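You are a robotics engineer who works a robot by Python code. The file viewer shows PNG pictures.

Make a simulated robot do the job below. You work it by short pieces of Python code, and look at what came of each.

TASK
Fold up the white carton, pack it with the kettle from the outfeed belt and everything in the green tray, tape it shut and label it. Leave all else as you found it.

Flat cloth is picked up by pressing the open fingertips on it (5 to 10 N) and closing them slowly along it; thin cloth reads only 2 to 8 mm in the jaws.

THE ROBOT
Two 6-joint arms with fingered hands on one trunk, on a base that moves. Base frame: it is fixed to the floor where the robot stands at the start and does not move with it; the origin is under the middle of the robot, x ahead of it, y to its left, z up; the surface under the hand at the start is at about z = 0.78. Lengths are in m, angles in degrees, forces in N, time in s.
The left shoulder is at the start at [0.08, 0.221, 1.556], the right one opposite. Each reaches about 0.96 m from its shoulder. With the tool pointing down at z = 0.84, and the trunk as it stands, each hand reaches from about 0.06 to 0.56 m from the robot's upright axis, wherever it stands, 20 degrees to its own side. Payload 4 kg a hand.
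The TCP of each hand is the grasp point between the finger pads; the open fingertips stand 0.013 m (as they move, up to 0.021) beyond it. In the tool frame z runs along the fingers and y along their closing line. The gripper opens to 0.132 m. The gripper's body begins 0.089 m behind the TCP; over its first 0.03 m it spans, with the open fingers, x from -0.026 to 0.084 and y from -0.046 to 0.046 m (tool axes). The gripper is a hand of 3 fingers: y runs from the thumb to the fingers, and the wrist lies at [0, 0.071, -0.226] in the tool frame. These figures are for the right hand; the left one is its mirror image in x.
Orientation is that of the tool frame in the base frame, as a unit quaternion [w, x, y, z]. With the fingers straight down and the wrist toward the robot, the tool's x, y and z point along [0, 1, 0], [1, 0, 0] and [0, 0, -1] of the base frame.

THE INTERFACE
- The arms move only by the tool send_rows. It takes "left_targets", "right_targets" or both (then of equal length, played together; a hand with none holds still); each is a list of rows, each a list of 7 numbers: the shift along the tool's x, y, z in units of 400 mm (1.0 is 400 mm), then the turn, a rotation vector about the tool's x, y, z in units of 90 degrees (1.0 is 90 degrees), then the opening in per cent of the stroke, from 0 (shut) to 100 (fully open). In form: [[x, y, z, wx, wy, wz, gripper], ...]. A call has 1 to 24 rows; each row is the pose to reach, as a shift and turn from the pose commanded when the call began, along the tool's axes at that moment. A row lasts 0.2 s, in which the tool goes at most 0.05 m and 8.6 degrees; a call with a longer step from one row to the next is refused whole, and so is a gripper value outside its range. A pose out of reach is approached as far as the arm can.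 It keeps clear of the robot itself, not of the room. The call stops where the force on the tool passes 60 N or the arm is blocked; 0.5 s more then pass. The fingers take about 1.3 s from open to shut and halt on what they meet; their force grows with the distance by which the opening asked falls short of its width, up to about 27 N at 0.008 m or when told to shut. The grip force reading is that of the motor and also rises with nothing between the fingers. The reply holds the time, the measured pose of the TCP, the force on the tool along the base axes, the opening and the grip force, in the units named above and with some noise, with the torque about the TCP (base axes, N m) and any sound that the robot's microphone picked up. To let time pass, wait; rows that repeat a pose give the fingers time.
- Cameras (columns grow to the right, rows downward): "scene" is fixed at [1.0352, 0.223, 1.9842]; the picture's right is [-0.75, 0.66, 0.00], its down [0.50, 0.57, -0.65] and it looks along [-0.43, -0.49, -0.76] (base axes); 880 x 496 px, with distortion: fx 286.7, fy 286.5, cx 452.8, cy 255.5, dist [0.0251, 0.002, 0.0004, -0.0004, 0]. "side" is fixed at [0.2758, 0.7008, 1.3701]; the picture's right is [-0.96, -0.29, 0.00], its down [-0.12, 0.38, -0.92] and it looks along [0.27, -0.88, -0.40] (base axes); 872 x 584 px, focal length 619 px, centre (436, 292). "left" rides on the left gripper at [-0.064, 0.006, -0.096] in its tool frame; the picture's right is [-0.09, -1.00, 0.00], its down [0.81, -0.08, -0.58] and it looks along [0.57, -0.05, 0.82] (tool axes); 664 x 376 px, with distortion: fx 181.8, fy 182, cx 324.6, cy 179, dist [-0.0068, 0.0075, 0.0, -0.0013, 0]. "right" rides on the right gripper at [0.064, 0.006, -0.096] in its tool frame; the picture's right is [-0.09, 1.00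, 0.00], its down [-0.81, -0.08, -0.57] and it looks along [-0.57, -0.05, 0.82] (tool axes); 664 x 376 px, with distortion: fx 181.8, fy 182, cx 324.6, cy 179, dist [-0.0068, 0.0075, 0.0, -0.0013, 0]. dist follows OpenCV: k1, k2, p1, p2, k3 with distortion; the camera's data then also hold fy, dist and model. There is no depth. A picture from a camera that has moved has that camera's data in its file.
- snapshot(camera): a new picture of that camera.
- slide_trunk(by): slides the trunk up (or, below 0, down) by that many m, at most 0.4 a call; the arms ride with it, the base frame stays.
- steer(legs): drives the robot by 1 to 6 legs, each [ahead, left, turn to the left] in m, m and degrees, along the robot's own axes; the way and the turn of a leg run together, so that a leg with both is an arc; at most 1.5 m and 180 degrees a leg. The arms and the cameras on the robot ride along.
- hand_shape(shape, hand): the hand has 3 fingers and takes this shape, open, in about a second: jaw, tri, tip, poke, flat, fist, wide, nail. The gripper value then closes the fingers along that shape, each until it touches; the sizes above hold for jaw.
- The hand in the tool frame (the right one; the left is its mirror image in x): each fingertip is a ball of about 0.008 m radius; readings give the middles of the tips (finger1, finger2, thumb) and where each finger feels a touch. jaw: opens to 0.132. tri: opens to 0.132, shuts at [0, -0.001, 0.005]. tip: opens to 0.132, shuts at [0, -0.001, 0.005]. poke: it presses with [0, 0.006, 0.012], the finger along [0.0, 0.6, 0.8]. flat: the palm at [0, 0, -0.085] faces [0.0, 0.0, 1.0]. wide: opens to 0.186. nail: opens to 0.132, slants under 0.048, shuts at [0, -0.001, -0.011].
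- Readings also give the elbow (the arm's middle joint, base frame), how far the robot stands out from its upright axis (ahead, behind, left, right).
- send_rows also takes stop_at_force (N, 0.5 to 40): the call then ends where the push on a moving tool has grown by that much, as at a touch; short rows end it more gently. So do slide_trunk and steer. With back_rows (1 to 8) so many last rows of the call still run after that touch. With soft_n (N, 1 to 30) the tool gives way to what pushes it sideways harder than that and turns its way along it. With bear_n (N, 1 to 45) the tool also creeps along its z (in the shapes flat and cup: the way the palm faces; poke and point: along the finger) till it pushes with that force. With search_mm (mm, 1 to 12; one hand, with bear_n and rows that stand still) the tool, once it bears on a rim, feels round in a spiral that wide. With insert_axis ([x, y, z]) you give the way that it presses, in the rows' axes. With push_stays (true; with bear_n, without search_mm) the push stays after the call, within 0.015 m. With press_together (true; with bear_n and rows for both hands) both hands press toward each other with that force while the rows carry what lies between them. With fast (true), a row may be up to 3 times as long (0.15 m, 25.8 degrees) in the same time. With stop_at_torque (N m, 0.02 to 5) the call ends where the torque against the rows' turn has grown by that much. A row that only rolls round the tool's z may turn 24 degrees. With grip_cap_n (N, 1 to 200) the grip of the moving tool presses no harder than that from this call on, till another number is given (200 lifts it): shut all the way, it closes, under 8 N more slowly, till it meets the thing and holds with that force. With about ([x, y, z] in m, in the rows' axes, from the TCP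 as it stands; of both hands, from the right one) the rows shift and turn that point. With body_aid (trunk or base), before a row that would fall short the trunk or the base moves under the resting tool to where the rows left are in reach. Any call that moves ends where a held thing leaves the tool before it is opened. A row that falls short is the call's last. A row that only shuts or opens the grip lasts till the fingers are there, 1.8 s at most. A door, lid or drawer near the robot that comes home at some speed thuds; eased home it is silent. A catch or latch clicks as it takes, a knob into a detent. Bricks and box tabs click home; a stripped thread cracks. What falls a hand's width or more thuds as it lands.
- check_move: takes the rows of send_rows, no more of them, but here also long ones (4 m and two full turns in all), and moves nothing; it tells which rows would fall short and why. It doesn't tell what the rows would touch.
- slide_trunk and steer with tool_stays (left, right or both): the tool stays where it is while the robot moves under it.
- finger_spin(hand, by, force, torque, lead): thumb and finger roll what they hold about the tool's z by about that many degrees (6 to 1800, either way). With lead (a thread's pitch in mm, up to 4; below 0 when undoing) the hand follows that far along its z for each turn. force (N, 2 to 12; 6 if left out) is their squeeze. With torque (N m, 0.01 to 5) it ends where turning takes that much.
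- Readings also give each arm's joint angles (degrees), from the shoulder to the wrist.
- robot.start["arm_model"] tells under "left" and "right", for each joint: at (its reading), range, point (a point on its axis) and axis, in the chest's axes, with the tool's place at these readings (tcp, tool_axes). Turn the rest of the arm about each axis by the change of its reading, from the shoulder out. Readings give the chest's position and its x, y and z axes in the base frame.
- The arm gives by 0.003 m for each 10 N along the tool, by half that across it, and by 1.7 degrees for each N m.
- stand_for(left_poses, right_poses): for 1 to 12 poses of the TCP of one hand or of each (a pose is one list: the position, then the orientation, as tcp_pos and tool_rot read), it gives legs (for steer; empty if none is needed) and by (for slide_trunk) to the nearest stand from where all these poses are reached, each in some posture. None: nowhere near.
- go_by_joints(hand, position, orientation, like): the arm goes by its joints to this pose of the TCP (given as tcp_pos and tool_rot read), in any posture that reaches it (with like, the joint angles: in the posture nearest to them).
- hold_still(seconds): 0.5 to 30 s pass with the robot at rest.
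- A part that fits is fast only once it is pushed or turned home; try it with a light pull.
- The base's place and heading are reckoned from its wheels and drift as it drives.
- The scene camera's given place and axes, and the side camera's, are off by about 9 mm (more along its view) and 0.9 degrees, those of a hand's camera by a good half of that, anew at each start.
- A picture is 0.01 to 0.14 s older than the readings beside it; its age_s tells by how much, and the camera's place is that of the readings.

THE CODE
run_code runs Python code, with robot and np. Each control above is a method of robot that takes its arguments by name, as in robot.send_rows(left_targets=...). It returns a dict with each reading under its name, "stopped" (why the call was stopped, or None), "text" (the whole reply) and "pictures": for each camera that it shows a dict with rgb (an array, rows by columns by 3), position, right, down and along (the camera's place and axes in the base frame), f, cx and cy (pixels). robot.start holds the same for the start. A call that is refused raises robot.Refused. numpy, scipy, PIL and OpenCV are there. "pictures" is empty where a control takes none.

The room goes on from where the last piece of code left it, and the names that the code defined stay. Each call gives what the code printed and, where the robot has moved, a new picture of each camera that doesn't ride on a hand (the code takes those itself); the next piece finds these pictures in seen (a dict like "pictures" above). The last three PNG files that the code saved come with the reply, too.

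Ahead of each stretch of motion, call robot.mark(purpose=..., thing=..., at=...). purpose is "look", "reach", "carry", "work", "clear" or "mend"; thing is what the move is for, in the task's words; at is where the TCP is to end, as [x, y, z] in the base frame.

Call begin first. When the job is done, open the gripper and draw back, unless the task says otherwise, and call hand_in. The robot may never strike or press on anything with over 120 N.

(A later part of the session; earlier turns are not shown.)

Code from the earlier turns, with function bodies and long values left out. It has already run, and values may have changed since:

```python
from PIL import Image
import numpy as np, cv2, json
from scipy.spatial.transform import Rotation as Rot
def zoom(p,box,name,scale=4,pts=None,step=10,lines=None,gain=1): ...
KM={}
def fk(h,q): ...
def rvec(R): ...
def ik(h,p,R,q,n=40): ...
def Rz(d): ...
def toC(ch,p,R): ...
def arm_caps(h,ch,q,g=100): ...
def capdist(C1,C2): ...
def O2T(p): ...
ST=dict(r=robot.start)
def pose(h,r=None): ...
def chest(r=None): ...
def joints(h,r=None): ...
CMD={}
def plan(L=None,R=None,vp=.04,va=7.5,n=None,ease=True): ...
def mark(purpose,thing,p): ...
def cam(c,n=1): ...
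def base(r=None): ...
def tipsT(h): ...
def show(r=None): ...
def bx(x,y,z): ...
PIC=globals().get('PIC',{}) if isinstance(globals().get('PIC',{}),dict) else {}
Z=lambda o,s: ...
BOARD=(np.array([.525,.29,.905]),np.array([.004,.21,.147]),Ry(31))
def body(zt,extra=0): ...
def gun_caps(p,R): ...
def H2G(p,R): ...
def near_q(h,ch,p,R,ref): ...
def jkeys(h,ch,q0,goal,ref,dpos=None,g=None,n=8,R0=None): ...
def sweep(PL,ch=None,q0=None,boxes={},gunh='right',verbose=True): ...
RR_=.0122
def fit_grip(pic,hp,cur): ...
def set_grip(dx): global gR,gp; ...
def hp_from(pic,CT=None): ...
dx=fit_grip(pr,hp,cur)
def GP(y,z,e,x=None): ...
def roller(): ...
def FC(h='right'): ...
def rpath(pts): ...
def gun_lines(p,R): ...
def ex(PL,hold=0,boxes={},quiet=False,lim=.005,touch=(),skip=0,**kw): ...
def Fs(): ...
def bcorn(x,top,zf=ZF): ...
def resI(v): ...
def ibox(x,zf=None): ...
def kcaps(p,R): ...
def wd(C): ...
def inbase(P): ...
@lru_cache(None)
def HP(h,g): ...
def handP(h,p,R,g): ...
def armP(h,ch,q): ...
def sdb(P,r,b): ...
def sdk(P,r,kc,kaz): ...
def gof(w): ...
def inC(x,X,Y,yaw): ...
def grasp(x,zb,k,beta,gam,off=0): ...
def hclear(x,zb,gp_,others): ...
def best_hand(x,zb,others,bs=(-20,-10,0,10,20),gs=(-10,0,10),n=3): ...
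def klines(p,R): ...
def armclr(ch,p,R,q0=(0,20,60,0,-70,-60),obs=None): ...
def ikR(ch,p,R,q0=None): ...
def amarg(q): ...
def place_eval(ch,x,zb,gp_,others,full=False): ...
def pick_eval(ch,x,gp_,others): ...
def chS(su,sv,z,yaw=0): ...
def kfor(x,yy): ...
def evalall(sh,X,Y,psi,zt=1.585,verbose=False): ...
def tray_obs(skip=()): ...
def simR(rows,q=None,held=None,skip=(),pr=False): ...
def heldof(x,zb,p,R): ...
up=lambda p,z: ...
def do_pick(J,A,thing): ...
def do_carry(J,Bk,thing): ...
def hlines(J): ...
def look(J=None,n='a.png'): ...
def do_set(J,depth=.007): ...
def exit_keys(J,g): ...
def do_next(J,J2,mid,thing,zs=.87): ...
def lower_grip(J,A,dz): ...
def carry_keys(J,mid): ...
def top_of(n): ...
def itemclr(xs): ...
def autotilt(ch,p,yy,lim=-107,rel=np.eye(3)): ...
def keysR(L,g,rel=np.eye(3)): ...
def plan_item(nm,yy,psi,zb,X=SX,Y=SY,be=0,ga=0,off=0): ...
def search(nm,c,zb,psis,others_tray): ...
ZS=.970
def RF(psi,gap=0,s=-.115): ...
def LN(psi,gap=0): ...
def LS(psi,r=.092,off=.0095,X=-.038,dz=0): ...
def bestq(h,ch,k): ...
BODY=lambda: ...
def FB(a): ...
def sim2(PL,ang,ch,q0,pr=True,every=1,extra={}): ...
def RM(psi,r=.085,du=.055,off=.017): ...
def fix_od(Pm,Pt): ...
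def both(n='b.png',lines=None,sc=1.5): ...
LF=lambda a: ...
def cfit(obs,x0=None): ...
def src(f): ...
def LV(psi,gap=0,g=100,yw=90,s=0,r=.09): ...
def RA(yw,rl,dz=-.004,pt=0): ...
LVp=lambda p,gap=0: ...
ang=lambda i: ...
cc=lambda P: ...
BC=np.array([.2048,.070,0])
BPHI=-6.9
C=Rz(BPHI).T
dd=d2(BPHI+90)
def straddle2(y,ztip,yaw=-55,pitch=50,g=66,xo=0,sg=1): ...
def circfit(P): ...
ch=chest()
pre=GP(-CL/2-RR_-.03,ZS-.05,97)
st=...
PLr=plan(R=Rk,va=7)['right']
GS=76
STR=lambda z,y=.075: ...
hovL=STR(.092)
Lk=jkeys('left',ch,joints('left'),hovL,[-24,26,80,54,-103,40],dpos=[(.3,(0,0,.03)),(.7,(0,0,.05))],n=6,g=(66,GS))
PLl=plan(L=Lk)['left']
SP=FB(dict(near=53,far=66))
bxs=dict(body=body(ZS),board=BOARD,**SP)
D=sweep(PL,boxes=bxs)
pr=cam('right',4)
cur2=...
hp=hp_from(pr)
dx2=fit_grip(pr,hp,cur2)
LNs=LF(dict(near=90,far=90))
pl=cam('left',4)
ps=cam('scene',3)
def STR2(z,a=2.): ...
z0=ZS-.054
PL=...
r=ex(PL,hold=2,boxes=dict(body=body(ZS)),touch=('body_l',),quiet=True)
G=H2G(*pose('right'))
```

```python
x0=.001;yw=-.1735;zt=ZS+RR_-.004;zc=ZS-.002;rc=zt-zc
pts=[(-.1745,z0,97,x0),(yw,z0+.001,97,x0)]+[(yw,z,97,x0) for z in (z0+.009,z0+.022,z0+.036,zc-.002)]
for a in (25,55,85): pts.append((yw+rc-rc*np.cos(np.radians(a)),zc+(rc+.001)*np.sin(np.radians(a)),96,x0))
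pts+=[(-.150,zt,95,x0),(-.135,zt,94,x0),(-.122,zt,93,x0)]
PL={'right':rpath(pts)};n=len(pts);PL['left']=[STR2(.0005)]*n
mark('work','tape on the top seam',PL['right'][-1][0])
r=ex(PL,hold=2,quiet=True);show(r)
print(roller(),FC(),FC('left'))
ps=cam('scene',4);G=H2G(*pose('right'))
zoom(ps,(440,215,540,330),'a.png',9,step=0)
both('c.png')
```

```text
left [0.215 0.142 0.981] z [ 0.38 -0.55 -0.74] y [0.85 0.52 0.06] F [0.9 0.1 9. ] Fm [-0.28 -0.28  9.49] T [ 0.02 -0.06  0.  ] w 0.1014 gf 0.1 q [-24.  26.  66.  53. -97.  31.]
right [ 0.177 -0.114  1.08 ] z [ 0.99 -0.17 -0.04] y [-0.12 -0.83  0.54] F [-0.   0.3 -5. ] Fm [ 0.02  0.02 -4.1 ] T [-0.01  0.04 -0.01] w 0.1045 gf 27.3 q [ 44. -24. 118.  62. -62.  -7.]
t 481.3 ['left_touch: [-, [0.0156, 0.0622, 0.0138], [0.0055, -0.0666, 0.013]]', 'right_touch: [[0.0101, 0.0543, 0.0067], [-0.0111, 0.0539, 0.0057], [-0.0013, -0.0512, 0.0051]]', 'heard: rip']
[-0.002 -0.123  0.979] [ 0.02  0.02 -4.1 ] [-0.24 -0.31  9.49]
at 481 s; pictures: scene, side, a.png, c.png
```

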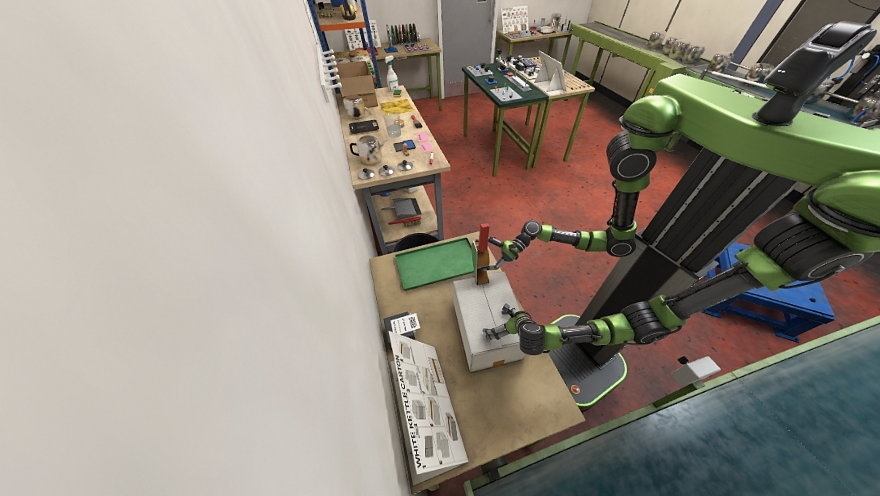

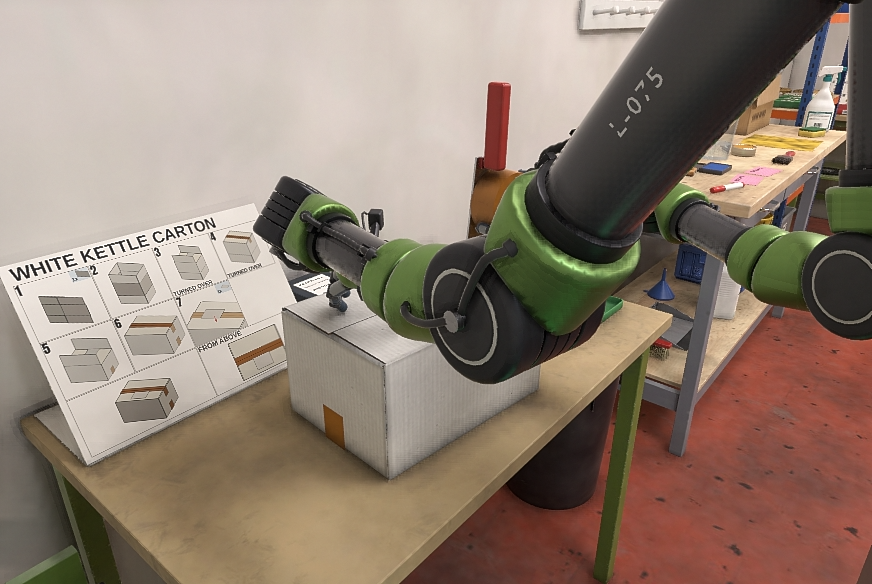

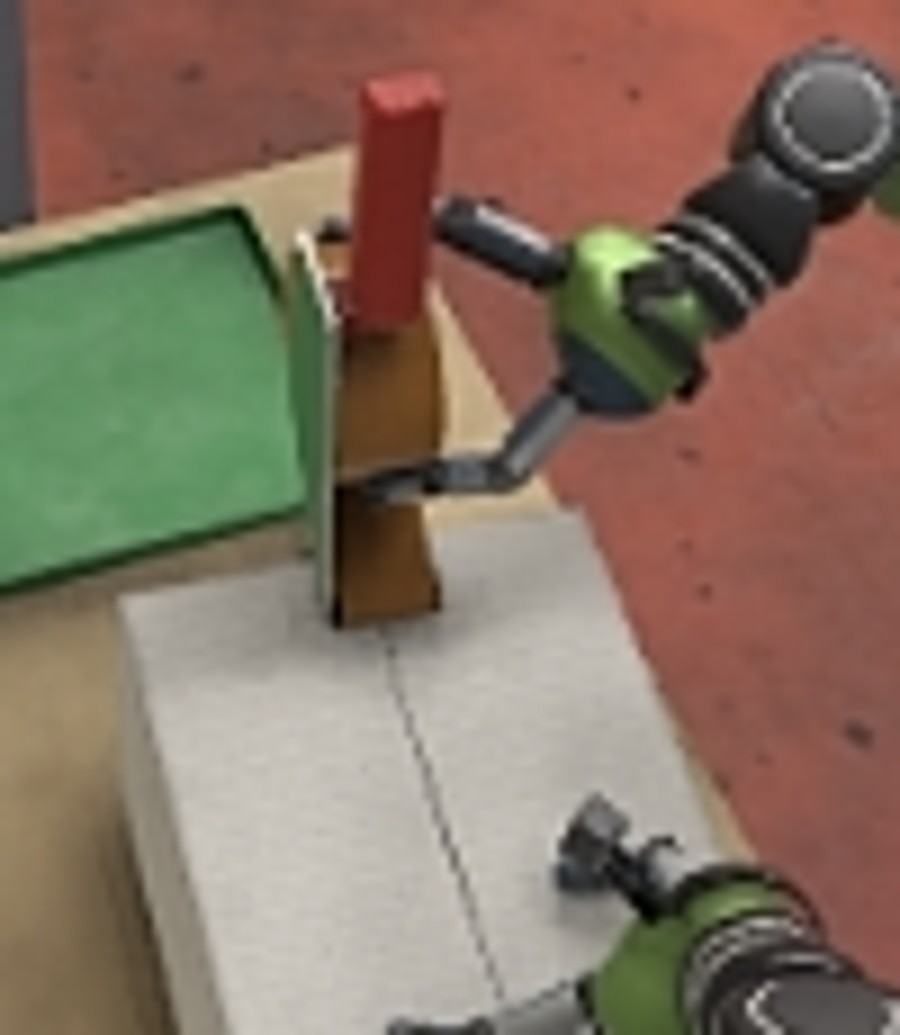

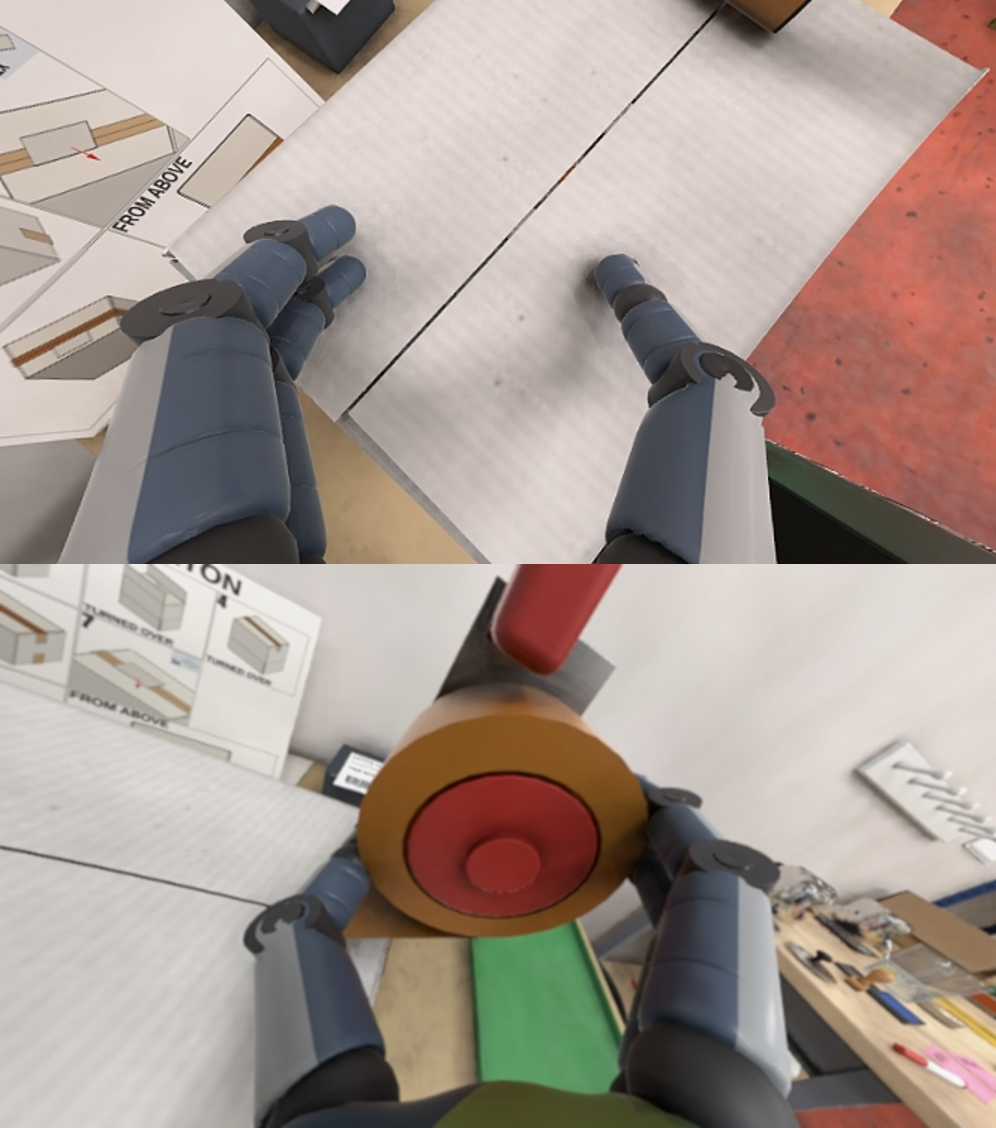

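```python
mark('mend','tape on the top seam',GP(-.163,.974,95,x0)[0])
pts=[(-.130,.9778,93.5,x0),(-.145,.9765,94,x0),(-.158,.975,95,x0),(-.164,.974,95,x0)]
PL={'right':rpath(pts)};PL['left']=[STR2(.0005)]*len(pts)
r=ex(PL,hold=2,quiet=True);show(r)
print(roller(),FC(),FC('left'))
pr=cam('right',4);zoom(pr,(150,190,350,376),'a.png',5,step=0,gain=1.2)
```

```text
left [0.215 0.141 0.981] z [ 0.38 -0.55 -0.74] y [0.85 0.52 0.06] F [-1.3 -1.1  9.2] Fm [ 0.19 -0.91  9.04] T [ 0.01 -0.05 -0.01] w 0.101 gf 0.0 q [-24.  26.  66.  53. -97.  30.]
right [ 0.172 -0.159  1.074] z [ 0.99 -0.16 -0.04] y [-0.12 -0.86  0.5 ] F [-0.2 -0.4  2. ] Fm [0.08 0.54 2.22] T [ 0.38 -0.   -0.02] w 0.1045 gf 26.3 q [ 53. -20. 114.  67. -71. -10.]
t 482.9 ['left_touch: [-, [0.0161, 0.0623, 0.0139], [0.0056, -0.0663, 0.0134]]', 'right_touch: [[0.0104, 0.0547, 0.0062], [-0.0111, 0.0546, 0.006], [-0.0009, -0.0509, 0.0057]]', 'heard: rip']
[-0.001 -0.163  0.977] [0.01 0.54 2.22] [ 0.3  -0.88  9.04]
at 483 s; pictures: scene, side, a.png
```

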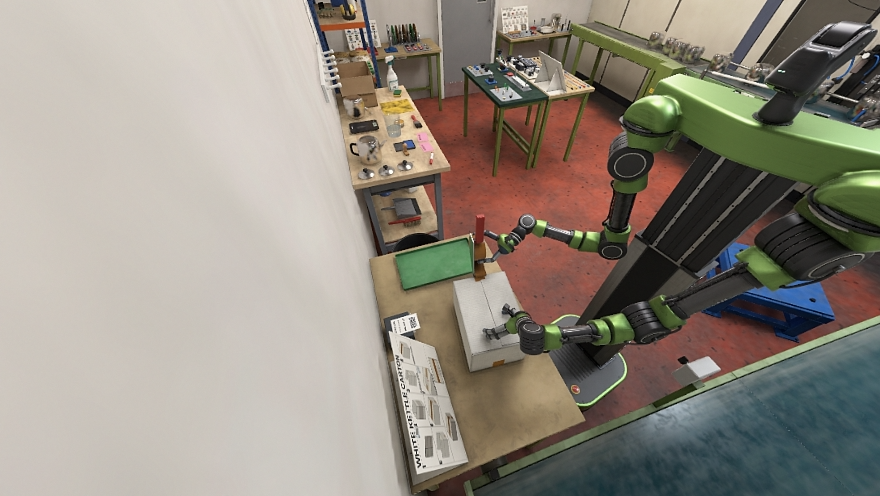

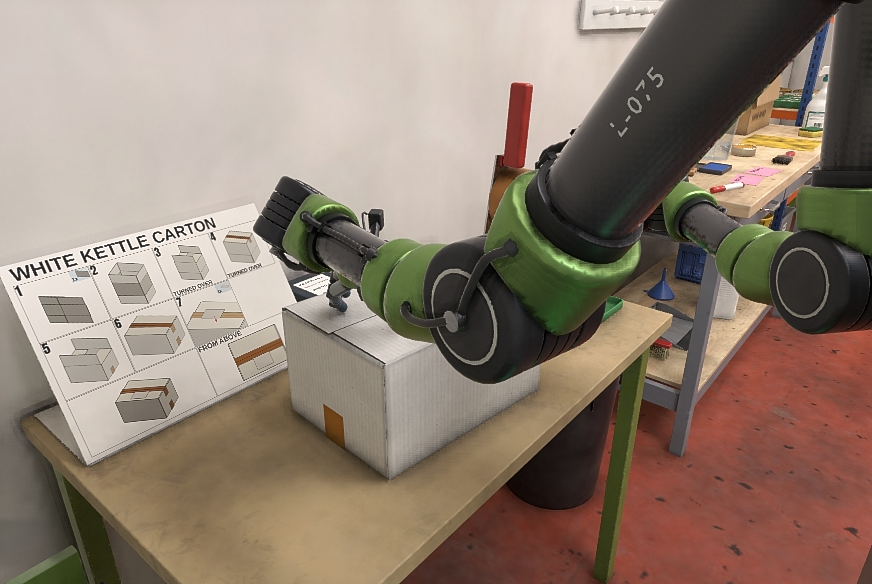

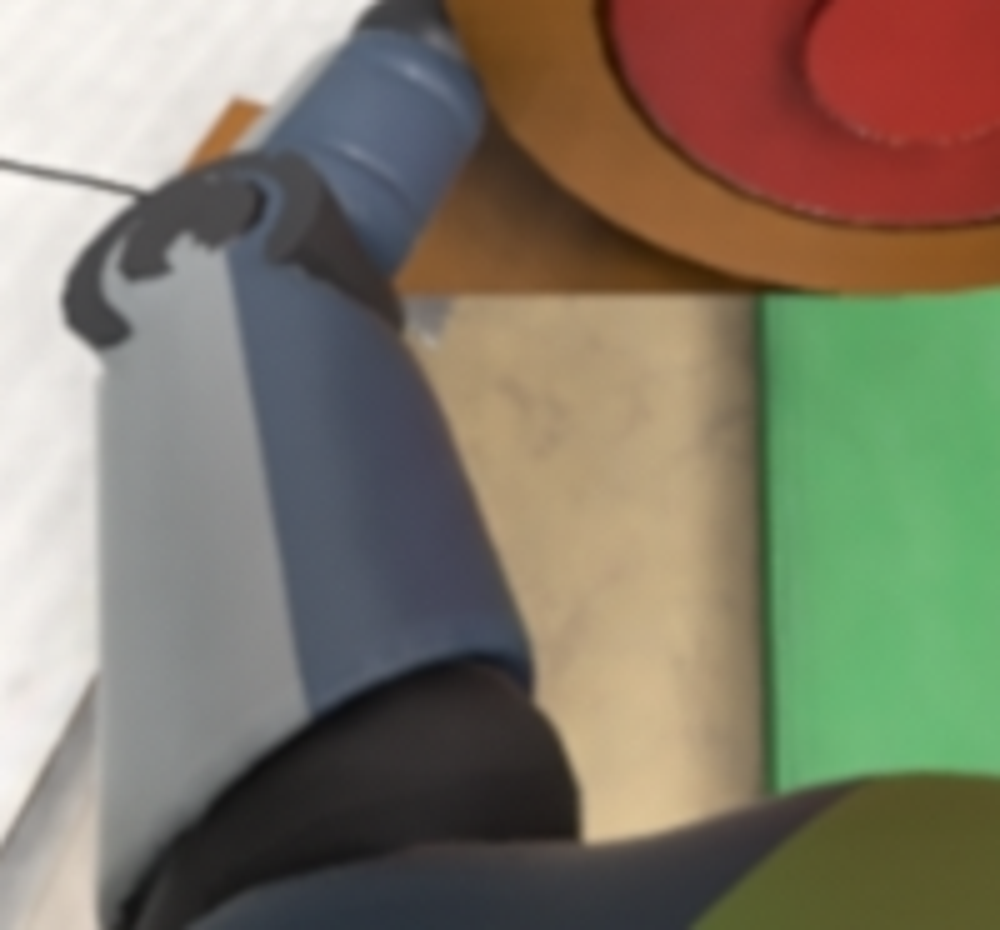

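```python
zt=.9735
pts=[(-.158,zt,95,x0),(-.143,zt,94,x0),(-.125,zt,93,x0),(-.105,zt,92,x0)]+[(y,zt,91,x0) for y in (-.085,-.065,-.045,-.027,-.014)]
PL={'right':rpath(pts)};PL['left']=[STR2(.0005)]*len(pts);D=sweep(PL);assert min(D['gun-left'])>.012
mark('work','tape on the top seam',PL['right'][-1][0])
r=ex(PL,hold=2,quiet=True);show(r)
print(roller(),FC(),FC('left'))
ps=cam('scene',6);zoom(ps,(440,225,540,340),'a.png',9,step=0)
both('c.png')
```

```text
{'gun-left': (0.036, 8), 'gun-own': (0.15, 8), 'gun-table': (0.182, 0)}
Traceback (most recent call last):
  File "code250", line 5, in <module>
    r=ex(PL,hold=2,quiet=True);show(r)
  File "code131", line 22, in ex
    if not t.startswith('every row is in reach'): raise RuntimeError(t)
                                                  ^^^^^^^^^^^^^^^^^^^^^
RuntimeError: right hand would fall short: row 4, 5, 6, 7, 8, 9 (row 4: the arm would meet the robot's body; short by 0.016 m and 1.0 degrees; another posture of the arm reaches the last pose; with body_aid the robot looks for a place from which the rows are in reach)
left fingertips at the last pose, as now bent (base frame): [[0.645, -0.059, 0.985], [0.643, -0.041, 0.969], [0.529, -0.069, 0.971]]
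right fingertips at the last pose, as now bent (base frame): [[0.496, -0.224, 1.121], [0.489, -0.234, 1.1], [0.539, -0.146, 1.044]]
at 483 s; pictures: scene, side
```

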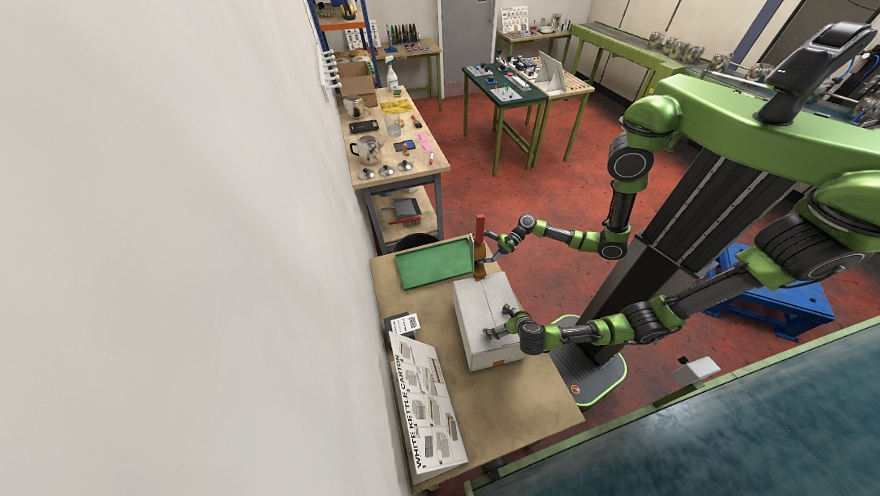

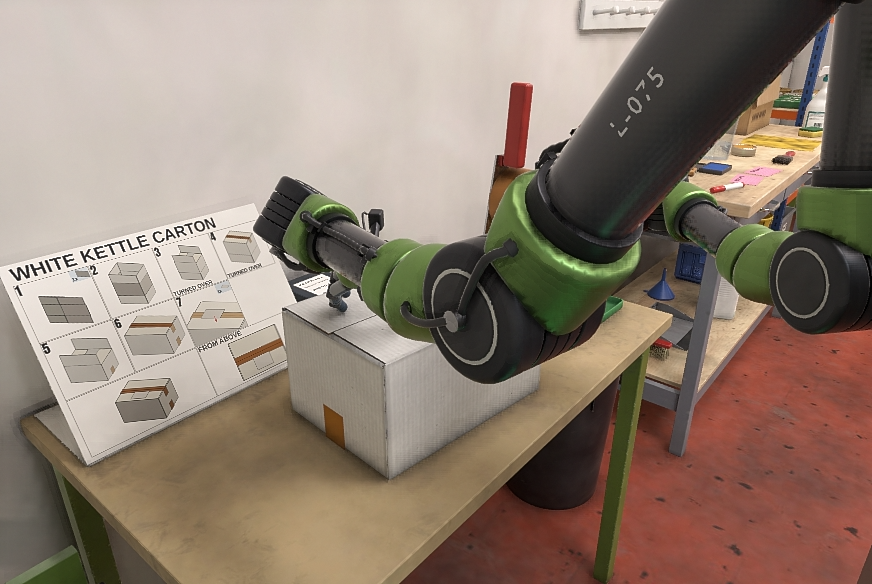

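```python
ch=chest();qR=joints('right');Cl=arm_caps('left',ch,joints('left'),GS)
print('elbow now',ch[1].T@(O2T(ST['r']['right_elbow'])-ch[0]))
for y in(-.125,-.105,-.08,-.05,-.02,.02):
    o=[]
    for e in(93,80,70,60,50,40):
        k=GP(y,zt,e,x0);q=near_q('right',ch,*k,[20,-20,115,30,-55,20]);el=fk('right',q)[2][2]
        o.append('%d:j1 %.0f j2 %.0f j6 %.0f el(%.3f,%.3f) L%.3f/%.3f'%(e,*np.degrees(q[[0,1,4]]),el[0],el[1],capdist(gun_caps(*H2G(*k)),Cl),capdist(arm_caps('right',ch,q,80),Cl)))
    print(y);[print('   ',s) for s in o]
```

```text
elbow now [ 0.023 -0.148 -0.364]
-0.125
    93:j1 43 j2 -23 j6 -61 el(-0.005,-0.146) L0.140/0.160
    80:j1 34 j2 -25 j6 -54 el(-0.025,-0.152) L0.140/0.146
    70:j1 26 j2 -26 j6 -50 el(-0.038,-0.164) L0.140/0.134
    60:j1 18 j2 -26 j6 -47 el(-0.047,-0.181) L0.108/0.122
    50:j1 10 j2 -25 j6 -47 el(-0.048,-0.200) L0.066/0.108
    40:j1 2 j2 -24 j6 -50 el(-0.043,-0.218) L0.024/0.080
-0.105
    93:j1 38 j2 -24 j6 -57 el(-0.016,-0.149) L0.120/0.142
    80:j1 29 j2 -25 j6 -50 el(-0.034,-0.159) L0.120/0.128
    70:j1 21 j2 -26 j6 -47 el(-0.045,-0.174) L0.120/0.116
    60:j1 13 j2 -26 j6 -46 el(-0.049,-0.193) L0.091/0.104
    50:j1 4 j2 -25 j6 -48 el(-0.046,-0.211) L0.052/0.092
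    40:j1 -3 j2 -23 j6 -52 el(-0.036,-0.227) L0.012/0.068
-0.08
    93:j1 32 j2 -25 j6 -51 el(-0.029,-0.155) L0.096/0.120
    80:j1 23 j2 -26 j6 -46 el(-0.043,-0.171) L0.096/0.106
    70:j1 15 j2 -26 j6 -44 el(-0.049,-0.189) L0.096/0.095
    60:j1 6 j2 -25 j6 -45 el(-0.047,-0.207) L0.069/0.083
    50:j1 -2 j2 -23 j6 -49 el(-0.038,-0.224) L0.033/0.071
    40:j1 -9 j2 -21 j6 -55 el(-0.024,-0.236) L-0.002/0.046
-0.05
    93:j1 24 j2 -26 j6 -45 el(-0.041,-0.168) L0.068/0.094
    80:j1 15 j2 -26 j6 -41 el(-0.049,-0.188) L0.068/0.081
    70:j1 7 j2 -25 j6 -42 el(-0.047,-0.206) L0.068/0.070
    60:j1 -1 j2 -24 j6 -46 el(-0.039,-0.223) L0.044/0.058
    50:j1 -8 j2 -21 j6 -52 el(-0.025,-0.235) L0.012/0.044
    40:j1 -15 j2 -19 j6 -58 el(-0.007,-0.242) L-0.014/0.020
-0.02
    93:j1 16 j2 -26 j6 -38 el(-0.048,-0.185) L0.041/0.069
    80:j1 7 j2 -25 j6 -38 el(-0.048,-0.206) L0.041/0.057
    70:j1 -1 j2 -24 j6 -42 el(-0.040,-0.222) L0.041/0.046
    60:j1 -8 j2 -22 j6 -48 el(-0.026,-0.235) L0.020/0.034
    50:j1 -14 j2 -19 j6 -54 el(-0.007,-0.242) L-0.007/0.019
    40:j1 -20 j2 -16 j6 -61 el(0.012,-0.244) L-0.019/-0.003
0.02
    93:j1 6 j2 -25 j6 -32 el(-0.047,-0.208) L0.014/0.036
    80:j1 -3 j2 -23 j6 -36 el(-0.037,-0.226) L0.014/0.025
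    70:j1 -10 j2 -21 j6 -43 el(-0.022,-0.237) L0.014/0.016
    60:j1 -16 j2 -18 j6 -51 el(-0.003,-0.243) L-0.008/0.007
    50:j1 -21 j2 -15 j6 -58 el(0.018,-0.243) L-0.024/-0.005
    40:j1 -26 j2 -12 j6 -65 el(0.039,-0.238) L-0.022/-0.019
at 483 s; pictures: none, as the robot has not moved
```

```python
b0=base();b1=(b0[0]-.045*np.cos(np.radians(b0[2])),b0[1]-.045*np.sin(np.radians(b0[2])),b0[2]);ch1=(ch[0]+[b1[0]-b0[0],b1[1]-b0[1],0],ch[1])
q=qR;mn=9
for y,z,e in [(y,zt,np.interp(y,[-.164,-.085,0,.15],[95,91,91,25])) for y in np.arange(-.164,.17,.02)]+[(.184,.96,22),(.178,.912,22),(.29,.92,45)]:
    q,er=ik('right',*toC(ch1,*GP(y,z,e,x0)),q);el=fk('right',q)[2][2];mn=min(mn,np.hypot(max(el[0]+.06,0),max(-el[1]-.11,0)))
print('elbow-corner',mn,np.degrees(q).round(0),er,'left',np.degrees(near_q('left',ch1,*CMD['left'],np.degrees(joints('left')))).round(0))
pre_={h:(pose(h),CMD[h]) for h in KM};PIC['preL']=cam('left',4);PIC['preR']=cam('right',4)
mark('work','tape on the top seam',CMD['right'][0])
r=robot.steer(legs=[[-.045,0,0]],tool_stays='both');ST['r']=r;show(r);print(np.round(base(),4),chest()[0])
for h in KM: print(h,(C@(pose(h)[0]-pre_[h][0][0])).round(4),np.degrees(rvec(pose(h)[1]@pre_[h][0][1].T)).round(2),FC(h))
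print(roller())
pl=cam('left',4);pr=cam('right',4)
im=Image.new('RGB',(996,1128));im.paste(zoom(PIC['preL'],(0,0,664,376),None,1.5,step=0,lines=LNs),(0,0));im.paste(zoom(pl,(0,0,664,376),None,1.5,step=0,lines=LNs),(0,564));im.save('a.png')
im=Image.new('RGB',(996,1128));im.paste(zoom(PIC['preR'],(0,0,664,376),None,1.5,step=0,lines=LNs),(0,0));im.paste(zoom(pr,(0,0,664,376),None,1.5,step=0,lines=LNs),(0,564));im.save('b.png')
```

```text
elbow-corner 0.09430451491885418 [-43.  29.  53. -49. -60.  87.] 2.7569575250569786e-06 left [-22.  36.  49.  52. -94.  24.]
left [0.215 0.143 0.982] z [ 0.39 -0.54 -0.74] y [0.85 0.52 0.06] F [-2.   0.2  9.4]  T [ 0.16 -0.18  0.13] w 0.1011 gf 0.0 q [-22.  35.  52.  52. -95.  25.]
right [ 0.173 -0.159  1.074] z [ 0.99 -0.16 -0.04] y [-0.12 -0.86  0.5 ] F [ 0.6 -0.4  2.4]  T [ 0.44 -0.03  0.  ] w 0.1045 gf 27.5 q [ 46. -15. 110.  64. -64.  -6.]
t 485.3 ['left_touch: [-, [0.0158, 0.0613, 0.0145], [0.0054, -0.0675, 0.0119]]', 'right_touch: [[0.0103, 0.0555, 0.0058], [-0.0107, 0.0543, 0.006], [-0.001, -0.0512, 0.005]]']
[-0.419  0.174 12.275] [-0.418  0.171  1.498]
left [-0.     0.002  0.001] [ 0.1  -0.22  0.27] [-2.01 -0.07  9.4 ]
right [ 0.    -0.    -0.001] [0. 0. 0.] [ 0.64 -0.34  2.4 ]
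[-0.    -0.163  0.976]
at 485 s; pictures: scene, side, a.png, b.png
```

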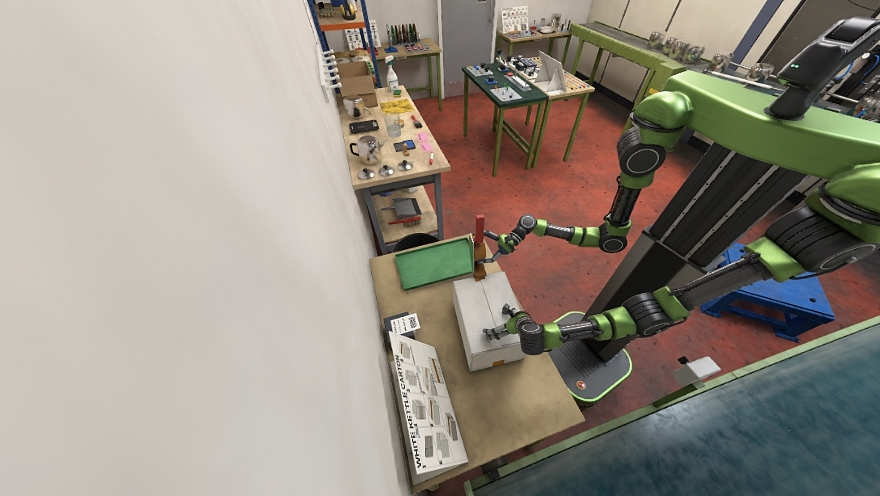

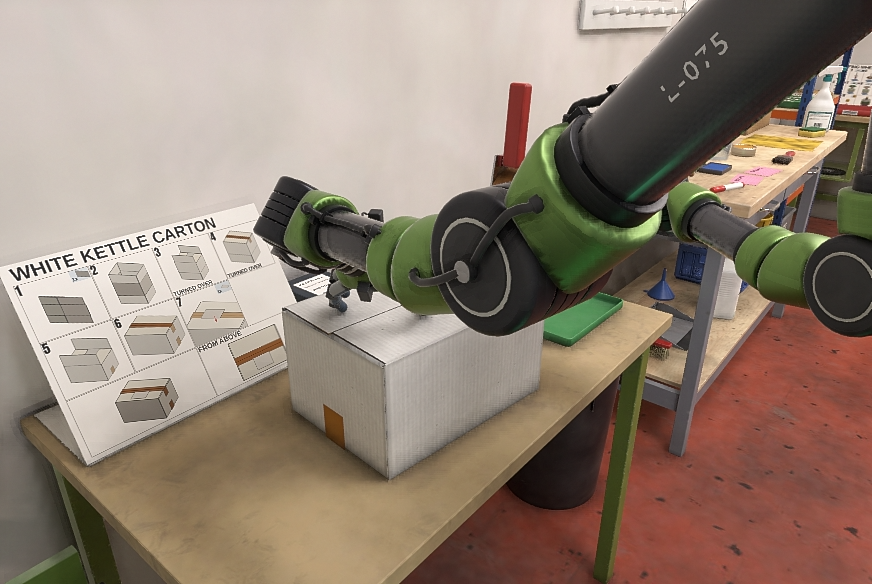

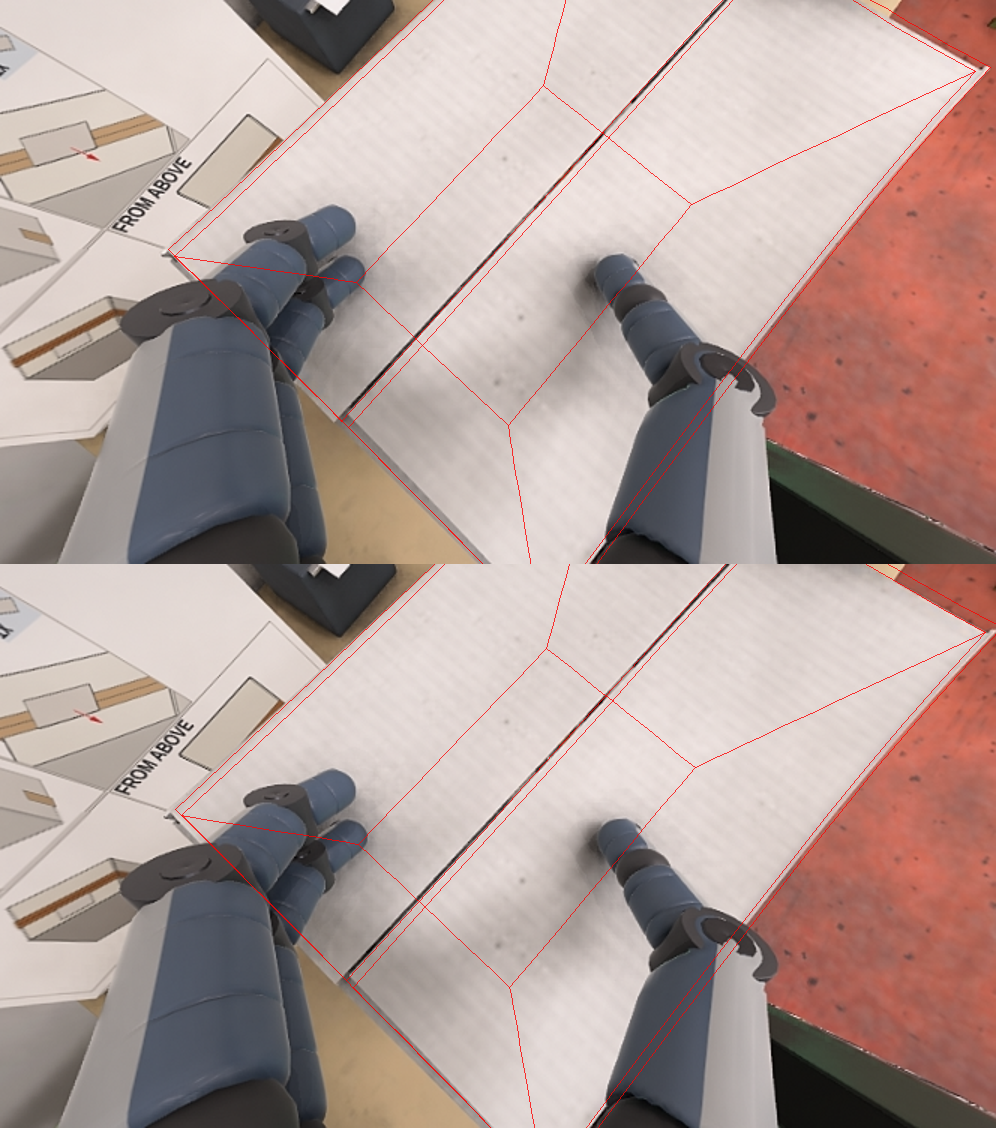

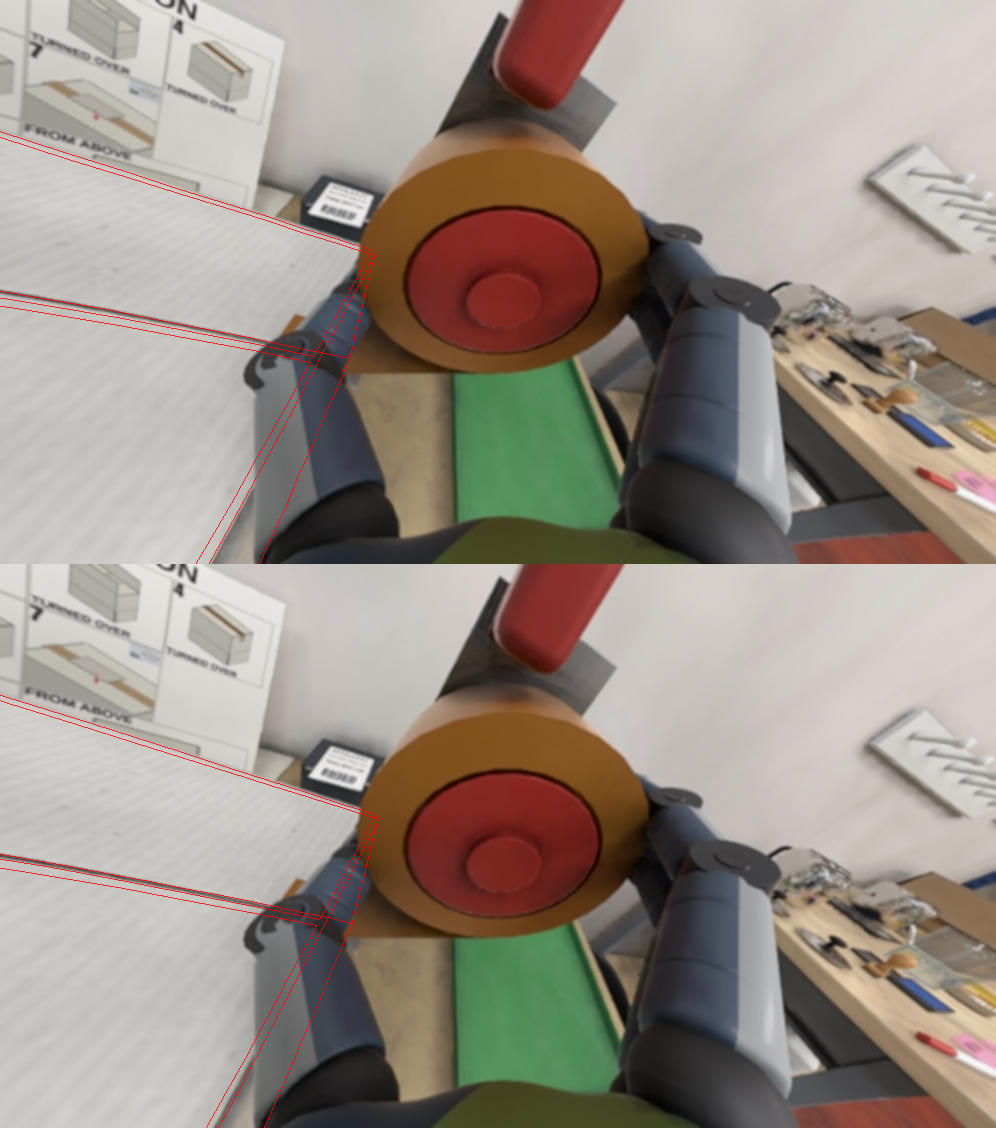

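```python
pts=[(-.158,zt,95,x0),(-.143,zt,94,x0),(-.125,zt,93,x0),(-.105,zt,92,x0)]+[(y,zt,91,x0) for y in (-.085,-.065,-.045,-.025,-.008,.002)]
PL={'right':rpath(pts)};D=sweep(PL);assert min(D['gun-left'])>.012
mark('work','tape on the top seam',PL['right'][-1][0])
r=ex(PL,hold=2,quiet=True);show(r)
print(roller(),FC(),FC('left'))
ps=cam('scene',6);zoom(ps,(440,225,540,340),'a.png',9,step=0)
both('c.png')
```

```text
{'gun-left': (0.024, 9), 'gun-own': (0.149, 9), 'gun-table': (0.182, 0)}
left [0.216 0.143 0.982] z [ 0.39 -0.54 -0.74] y [0.85 0.52 0.06] F [-0.8  0.7  4. ] Fm [-0.86  0.44  3.29] T [ 0.04 -0.03  0.01] w 0.1011 gf 0.0 q [-22.  34.  53.  52. -95.  26.]
right [0.195 0.013 1.079] z [ 0.98 -0.17 -0.04] y [-0.12 -0.82  0.56] F [-0.7  0.5 -3.3] Fm [ 0.01  0.6  -3.36] T [ 0.04  0.05 -0.01] w 0.1045 gf 27.1 q [  8. -19. 115.  35. -35.  26.]
t 487.9 ['left_touch: [-, [0.0159, 0.0617, 0.0138], [0.0046, -0.0649, 0.0128]]', 'right_touch: [[0.01, 0.0546, 0.0067], [-0.0111, 0.0545, 0.0059], [-0.0014, -0.0507, 0.0051]]', 'heard: rip']
[0.    0.003 0.976] [-0.06  0.59 -3.36] [-0.91  0.34  3.29]
at 488 s; pictures: scene, side, a.png, c.png
```

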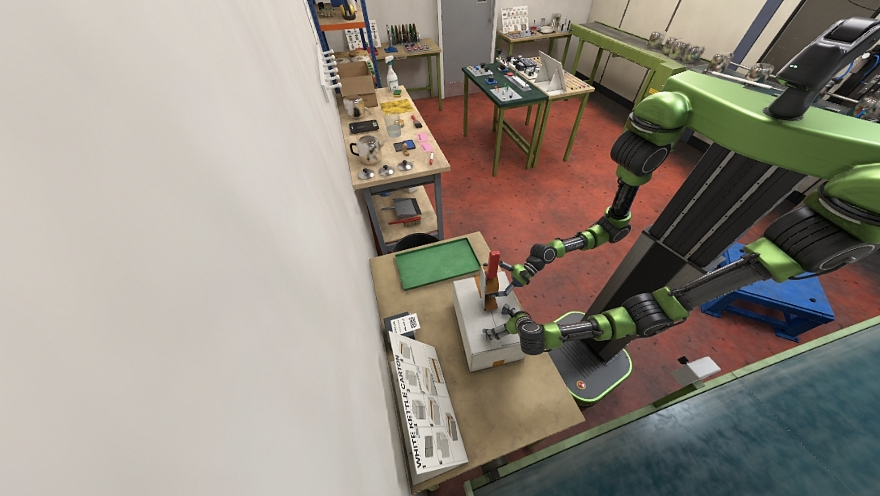

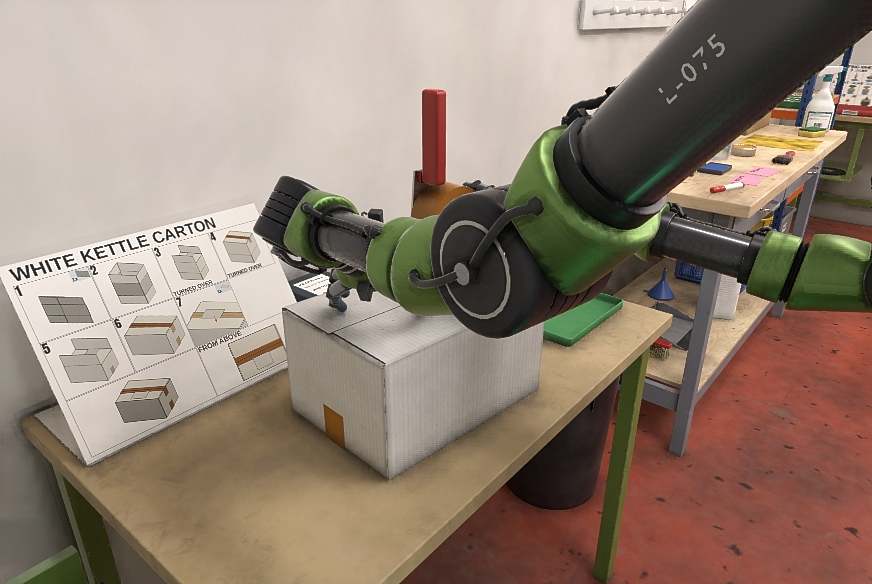

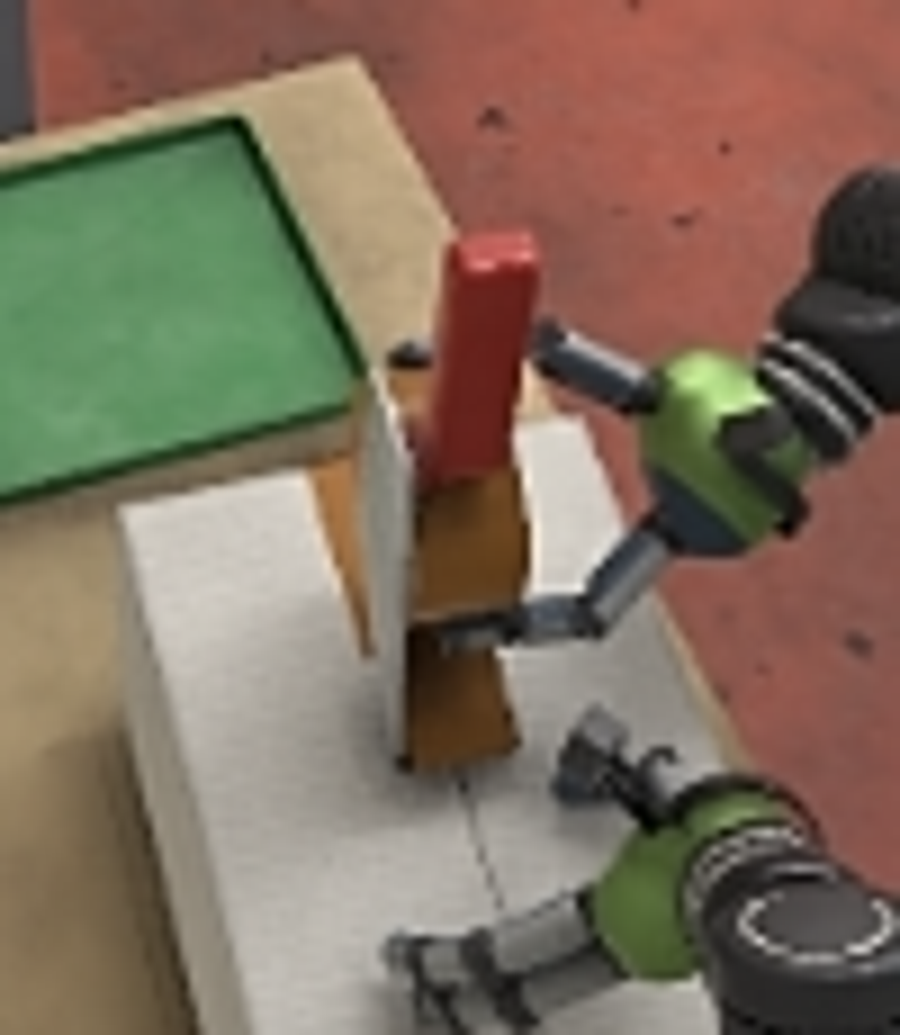

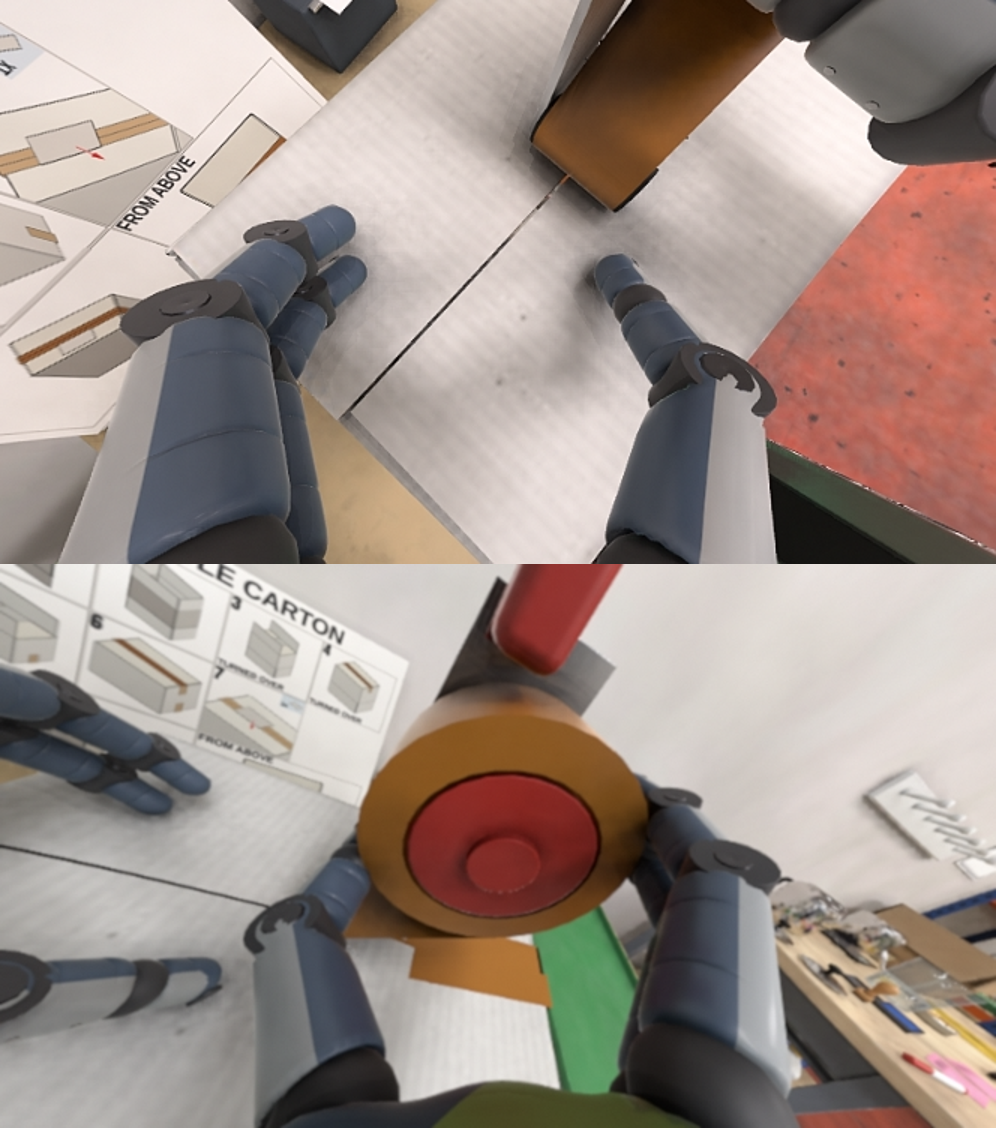

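```python
mark('mend','tape on the top seam',GP(-.075,.971,91,x0)[0])
r=ex({'right':rpath([(-.002,.9715,91,x0),(-.008,.970,91,x0)])},hold=2,quiet=True);print(roller(),FC(),FC('left'))
F=FC()[2]+4.1;zm=float(np.clip(.970-(6-F)/1.3*.001,.9665,.971));print('zm',zm)
r=ex({'right':rpath([(-.018,zm,91,x0),(-.036,zm+.0003,91,x0),(-.054,zm+.0006,91,x0),(-.070,zm+.001,91,x0),(-.078,zm+.001,91,x0)])},hold=2,quiet=True);print(roller(),FC(),FC('left'),r['text'].split('\n')[-1])
both('c.png')
```

```text
!! off right 0.0053 1.4
[ 0.001 -0.005  0.977] [0.16 0.67 2.33] [ 0.63 -0.08  2.31]
zm 0.9703307692307692
[ 0.001 -0.075  0.977] [-0.24  0.77  2.3 ] [-0.14  0.64  2.67] heard: rip
at 491 s; pictures: scene, side, c.png
```

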